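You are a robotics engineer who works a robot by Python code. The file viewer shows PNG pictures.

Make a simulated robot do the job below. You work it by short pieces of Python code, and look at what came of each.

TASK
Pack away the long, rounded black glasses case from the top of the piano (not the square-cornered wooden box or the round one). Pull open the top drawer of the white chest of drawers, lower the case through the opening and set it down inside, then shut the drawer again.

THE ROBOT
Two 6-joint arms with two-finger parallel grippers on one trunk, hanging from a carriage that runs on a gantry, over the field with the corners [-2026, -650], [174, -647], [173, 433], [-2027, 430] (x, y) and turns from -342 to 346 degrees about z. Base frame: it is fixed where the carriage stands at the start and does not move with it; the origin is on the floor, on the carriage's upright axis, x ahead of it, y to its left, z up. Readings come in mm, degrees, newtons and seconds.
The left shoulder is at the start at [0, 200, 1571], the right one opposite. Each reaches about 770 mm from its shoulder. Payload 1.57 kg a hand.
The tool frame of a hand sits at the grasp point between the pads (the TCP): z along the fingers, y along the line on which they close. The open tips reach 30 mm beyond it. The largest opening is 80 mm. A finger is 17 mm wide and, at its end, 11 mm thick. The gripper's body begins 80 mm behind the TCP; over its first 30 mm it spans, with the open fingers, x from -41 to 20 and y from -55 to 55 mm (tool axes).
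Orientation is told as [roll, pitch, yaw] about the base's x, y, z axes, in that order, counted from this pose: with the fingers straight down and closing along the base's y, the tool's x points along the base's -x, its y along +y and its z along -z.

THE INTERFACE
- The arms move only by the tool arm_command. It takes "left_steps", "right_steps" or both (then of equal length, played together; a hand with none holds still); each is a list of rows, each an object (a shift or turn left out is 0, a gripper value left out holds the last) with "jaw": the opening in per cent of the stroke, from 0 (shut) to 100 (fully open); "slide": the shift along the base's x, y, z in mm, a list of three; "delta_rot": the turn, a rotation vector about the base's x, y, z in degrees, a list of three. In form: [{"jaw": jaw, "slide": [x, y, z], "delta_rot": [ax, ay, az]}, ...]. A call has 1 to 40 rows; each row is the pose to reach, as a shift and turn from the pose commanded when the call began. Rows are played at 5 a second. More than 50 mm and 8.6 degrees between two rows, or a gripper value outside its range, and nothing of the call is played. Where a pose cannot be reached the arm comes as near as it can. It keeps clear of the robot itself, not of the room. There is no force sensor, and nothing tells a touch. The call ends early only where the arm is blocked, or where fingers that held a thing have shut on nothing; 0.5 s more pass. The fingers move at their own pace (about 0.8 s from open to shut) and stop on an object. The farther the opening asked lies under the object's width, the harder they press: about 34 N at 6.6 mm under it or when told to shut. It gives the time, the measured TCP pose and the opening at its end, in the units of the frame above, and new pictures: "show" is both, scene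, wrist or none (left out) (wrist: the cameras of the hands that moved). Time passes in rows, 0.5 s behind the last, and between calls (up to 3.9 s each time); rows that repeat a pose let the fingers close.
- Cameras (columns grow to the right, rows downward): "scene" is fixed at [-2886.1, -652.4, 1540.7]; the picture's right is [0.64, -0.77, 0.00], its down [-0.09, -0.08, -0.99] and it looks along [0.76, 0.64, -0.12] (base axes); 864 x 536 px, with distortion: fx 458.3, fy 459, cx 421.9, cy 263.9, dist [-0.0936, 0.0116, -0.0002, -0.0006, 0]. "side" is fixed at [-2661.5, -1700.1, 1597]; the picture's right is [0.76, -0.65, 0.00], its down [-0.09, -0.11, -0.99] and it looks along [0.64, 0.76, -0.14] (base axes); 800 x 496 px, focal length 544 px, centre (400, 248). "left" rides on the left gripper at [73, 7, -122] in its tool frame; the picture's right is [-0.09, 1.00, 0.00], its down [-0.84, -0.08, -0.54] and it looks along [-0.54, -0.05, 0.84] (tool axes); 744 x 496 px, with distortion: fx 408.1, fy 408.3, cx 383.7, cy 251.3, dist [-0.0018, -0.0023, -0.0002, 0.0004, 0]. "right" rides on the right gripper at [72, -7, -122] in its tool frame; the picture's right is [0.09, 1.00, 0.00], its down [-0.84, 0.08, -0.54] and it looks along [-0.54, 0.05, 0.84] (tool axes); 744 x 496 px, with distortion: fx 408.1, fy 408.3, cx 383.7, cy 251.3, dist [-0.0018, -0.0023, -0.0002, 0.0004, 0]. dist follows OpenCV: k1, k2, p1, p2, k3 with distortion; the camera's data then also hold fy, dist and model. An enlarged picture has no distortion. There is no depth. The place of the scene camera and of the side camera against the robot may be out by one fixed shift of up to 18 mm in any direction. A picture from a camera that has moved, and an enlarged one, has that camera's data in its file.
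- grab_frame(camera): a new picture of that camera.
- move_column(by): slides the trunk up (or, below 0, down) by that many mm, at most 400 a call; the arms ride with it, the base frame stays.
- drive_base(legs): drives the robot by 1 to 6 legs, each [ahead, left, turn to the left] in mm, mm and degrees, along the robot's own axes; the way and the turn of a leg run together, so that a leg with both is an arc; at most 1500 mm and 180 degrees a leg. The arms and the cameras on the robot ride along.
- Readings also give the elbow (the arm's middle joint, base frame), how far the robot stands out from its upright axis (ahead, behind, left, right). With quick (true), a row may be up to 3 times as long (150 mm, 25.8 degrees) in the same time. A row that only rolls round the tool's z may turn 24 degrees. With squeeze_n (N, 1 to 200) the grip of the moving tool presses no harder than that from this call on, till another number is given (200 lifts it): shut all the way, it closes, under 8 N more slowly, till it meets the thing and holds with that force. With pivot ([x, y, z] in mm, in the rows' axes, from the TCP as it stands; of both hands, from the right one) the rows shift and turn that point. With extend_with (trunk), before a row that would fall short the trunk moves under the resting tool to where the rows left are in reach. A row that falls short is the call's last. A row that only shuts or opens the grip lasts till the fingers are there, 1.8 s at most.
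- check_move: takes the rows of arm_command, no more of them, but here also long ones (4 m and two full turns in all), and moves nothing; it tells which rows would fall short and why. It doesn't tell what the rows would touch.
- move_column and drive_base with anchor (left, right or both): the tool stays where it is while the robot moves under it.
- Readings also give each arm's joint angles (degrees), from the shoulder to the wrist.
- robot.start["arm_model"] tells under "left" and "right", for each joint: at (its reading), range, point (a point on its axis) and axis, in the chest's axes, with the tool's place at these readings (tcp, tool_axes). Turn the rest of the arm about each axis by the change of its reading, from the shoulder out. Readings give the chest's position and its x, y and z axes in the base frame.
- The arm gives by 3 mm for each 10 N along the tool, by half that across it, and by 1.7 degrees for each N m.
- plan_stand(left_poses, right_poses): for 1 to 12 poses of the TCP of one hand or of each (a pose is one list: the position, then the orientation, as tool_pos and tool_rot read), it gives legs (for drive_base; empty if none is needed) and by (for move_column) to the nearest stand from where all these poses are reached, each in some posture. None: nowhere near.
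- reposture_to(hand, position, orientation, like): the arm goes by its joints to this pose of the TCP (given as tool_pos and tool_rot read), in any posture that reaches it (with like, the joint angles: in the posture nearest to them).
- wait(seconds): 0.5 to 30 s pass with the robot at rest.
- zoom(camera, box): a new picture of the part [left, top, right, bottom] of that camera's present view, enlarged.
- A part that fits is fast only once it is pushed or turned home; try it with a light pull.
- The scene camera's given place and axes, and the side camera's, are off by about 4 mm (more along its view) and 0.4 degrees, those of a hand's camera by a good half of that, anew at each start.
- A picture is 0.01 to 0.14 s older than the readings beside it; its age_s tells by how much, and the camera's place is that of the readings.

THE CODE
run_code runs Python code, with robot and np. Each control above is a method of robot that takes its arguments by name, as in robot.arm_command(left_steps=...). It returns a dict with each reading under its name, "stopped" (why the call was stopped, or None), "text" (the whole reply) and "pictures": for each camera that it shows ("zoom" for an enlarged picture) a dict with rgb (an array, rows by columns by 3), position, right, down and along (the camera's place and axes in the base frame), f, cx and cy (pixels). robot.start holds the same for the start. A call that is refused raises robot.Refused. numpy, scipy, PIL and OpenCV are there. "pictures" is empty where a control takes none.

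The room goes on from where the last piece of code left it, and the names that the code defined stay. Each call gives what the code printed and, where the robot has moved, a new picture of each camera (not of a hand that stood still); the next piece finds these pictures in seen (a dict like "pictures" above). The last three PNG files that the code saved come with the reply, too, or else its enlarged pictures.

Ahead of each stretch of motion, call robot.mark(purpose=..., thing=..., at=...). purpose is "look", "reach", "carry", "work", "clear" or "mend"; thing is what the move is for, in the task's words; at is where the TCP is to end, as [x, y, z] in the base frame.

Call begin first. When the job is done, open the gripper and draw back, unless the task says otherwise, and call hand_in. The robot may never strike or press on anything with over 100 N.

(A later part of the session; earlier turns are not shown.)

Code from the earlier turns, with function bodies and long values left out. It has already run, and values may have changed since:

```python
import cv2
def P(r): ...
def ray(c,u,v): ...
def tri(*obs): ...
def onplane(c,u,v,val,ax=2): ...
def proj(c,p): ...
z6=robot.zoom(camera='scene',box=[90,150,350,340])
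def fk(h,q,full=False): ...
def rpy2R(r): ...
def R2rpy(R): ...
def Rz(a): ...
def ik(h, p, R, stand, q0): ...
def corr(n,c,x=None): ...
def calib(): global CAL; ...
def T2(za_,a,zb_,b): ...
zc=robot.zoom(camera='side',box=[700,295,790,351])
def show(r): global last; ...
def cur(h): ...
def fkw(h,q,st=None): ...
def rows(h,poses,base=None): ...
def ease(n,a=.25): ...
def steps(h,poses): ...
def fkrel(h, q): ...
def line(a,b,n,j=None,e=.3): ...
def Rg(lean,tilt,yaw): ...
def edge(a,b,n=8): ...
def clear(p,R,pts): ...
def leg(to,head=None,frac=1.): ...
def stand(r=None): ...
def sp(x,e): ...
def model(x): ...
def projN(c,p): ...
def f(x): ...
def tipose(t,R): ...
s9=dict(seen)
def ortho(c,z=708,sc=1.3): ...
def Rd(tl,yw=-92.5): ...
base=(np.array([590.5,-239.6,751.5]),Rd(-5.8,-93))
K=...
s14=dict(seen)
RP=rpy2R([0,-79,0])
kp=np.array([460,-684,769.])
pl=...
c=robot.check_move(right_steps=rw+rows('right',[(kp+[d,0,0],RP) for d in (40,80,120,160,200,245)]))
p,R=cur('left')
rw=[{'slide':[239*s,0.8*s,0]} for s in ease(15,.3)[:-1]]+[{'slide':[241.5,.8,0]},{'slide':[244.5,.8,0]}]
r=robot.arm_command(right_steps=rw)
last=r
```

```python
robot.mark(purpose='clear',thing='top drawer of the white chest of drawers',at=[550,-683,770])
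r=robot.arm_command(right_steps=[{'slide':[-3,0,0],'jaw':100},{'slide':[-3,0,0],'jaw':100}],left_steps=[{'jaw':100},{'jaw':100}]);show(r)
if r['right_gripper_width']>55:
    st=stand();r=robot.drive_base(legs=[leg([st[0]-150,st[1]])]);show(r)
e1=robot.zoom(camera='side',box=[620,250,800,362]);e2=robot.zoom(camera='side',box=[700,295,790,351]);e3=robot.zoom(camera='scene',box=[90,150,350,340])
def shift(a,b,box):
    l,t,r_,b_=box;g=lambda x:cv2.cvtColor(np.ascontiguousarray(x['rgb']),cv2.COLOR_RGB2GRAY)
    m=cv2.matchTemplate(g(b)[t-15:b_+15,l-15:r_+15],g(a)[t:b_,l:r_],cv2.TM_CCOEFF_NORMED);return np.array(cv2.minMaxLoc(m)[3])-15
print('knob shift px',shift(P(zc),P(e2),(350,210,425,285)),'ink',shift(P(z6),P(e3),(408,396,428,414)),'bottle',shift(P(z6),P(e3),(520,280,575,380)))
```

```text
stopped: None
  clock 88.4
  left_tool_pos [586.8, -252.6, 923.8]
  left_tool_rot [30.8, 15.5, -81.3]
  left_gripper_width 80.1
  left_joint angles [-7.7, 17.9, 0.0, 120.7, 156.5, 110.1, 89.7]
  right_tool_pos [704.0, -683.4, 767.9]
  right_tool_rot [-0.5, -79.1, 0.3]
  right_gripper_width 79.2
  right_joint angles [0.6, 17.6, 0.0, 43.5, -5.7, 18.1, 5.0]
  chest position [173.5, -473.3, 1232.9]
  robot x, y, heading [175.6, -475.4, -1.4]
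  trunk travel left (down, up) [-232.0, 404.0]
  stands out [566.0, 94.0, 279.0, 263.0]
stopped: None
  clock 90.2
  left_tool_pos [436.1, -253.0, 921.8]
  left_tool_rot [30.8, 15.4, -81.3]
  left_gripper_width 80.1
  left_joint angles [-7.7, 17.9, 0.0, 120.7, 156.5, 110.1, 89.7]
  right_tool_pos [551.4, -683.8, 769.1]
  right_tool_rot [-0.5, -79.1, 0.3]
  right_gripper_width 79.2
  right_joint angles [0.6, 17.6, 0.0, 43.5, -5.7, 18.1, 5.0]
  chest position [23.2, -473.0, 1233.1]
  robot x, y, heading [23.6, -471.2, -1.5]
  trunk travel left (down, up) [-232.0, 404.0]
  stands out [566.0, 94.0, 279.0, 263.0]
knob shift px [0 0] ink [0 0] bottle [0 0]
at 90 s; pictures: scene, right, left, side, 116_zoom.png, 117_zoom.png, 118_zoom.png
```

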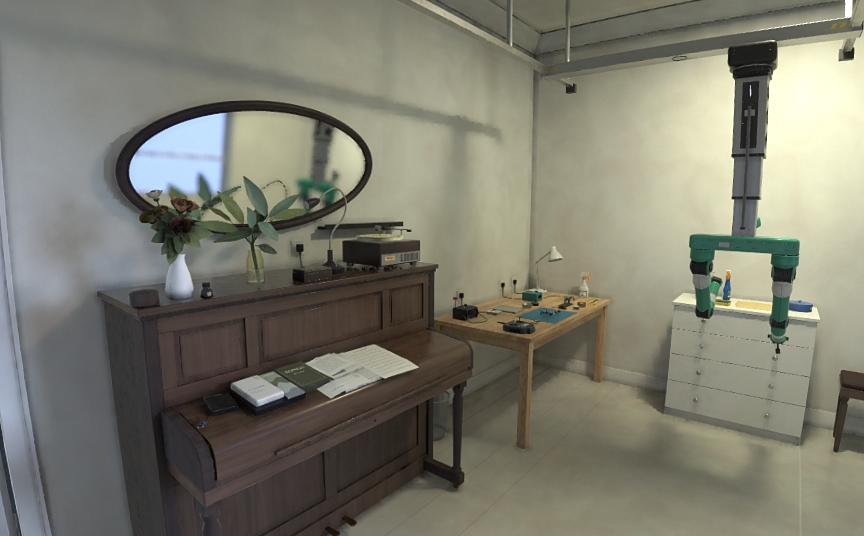

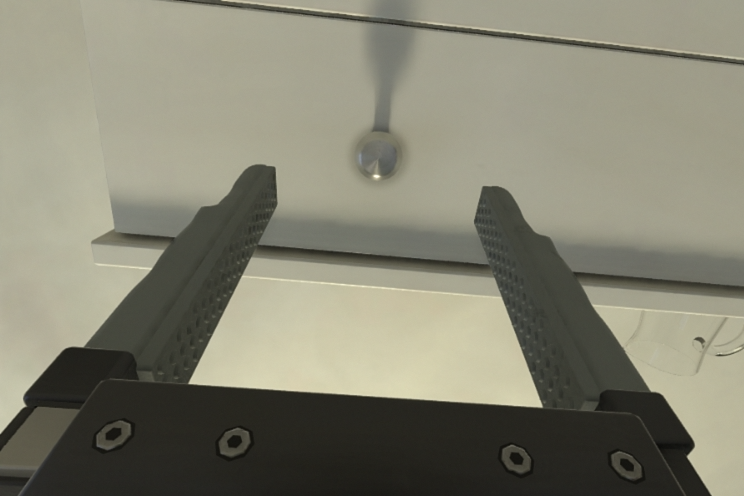

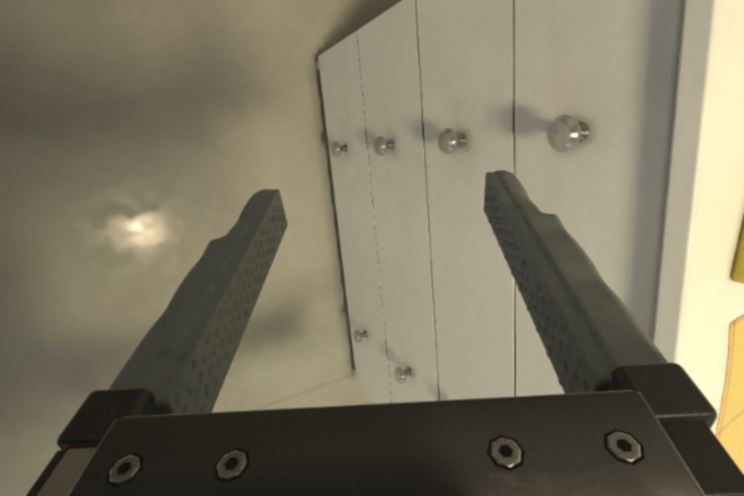

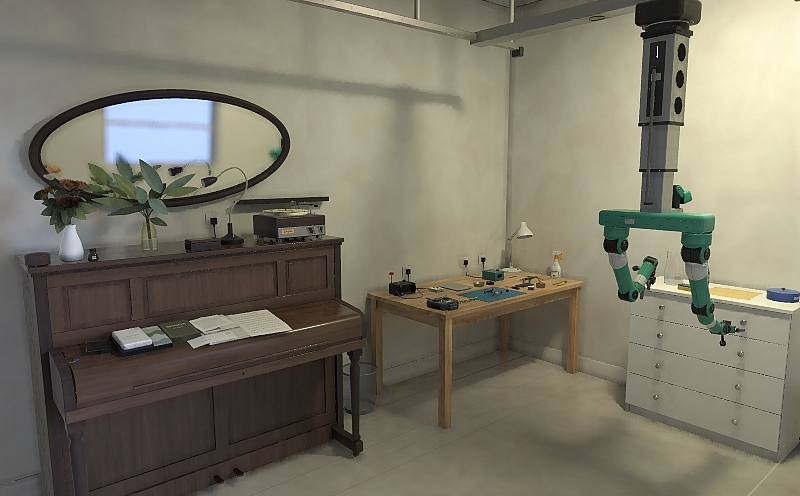

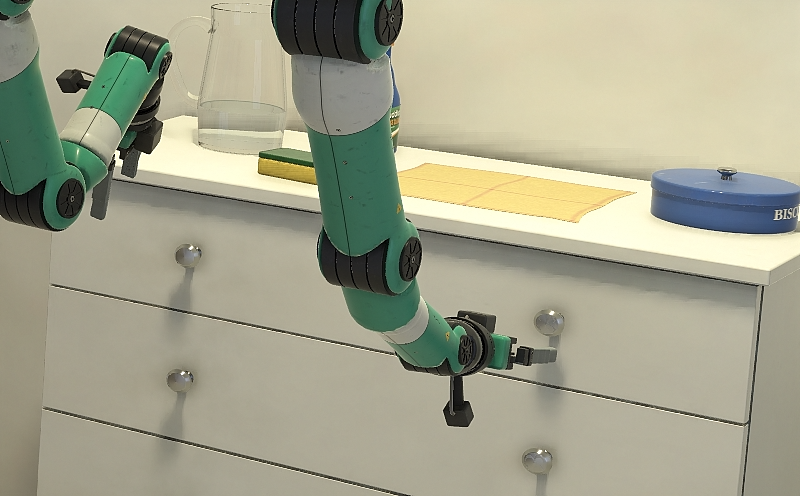

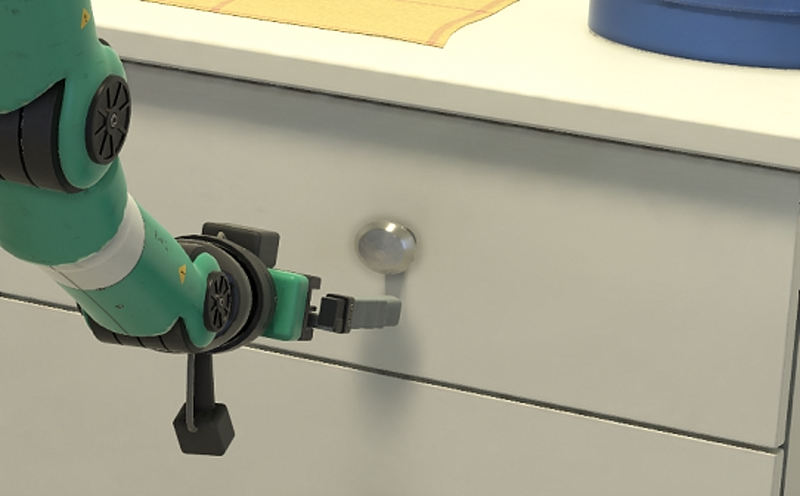

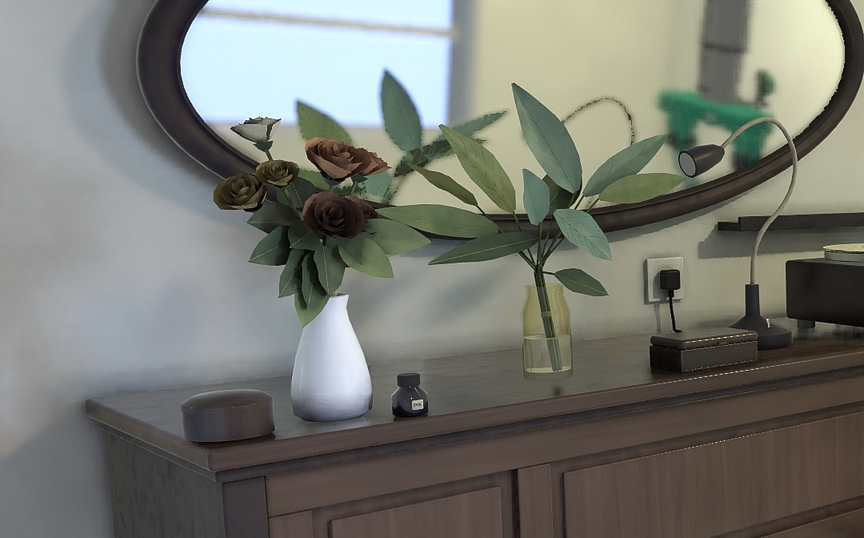

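Request:
hand_in()

```text
Handed in.
```

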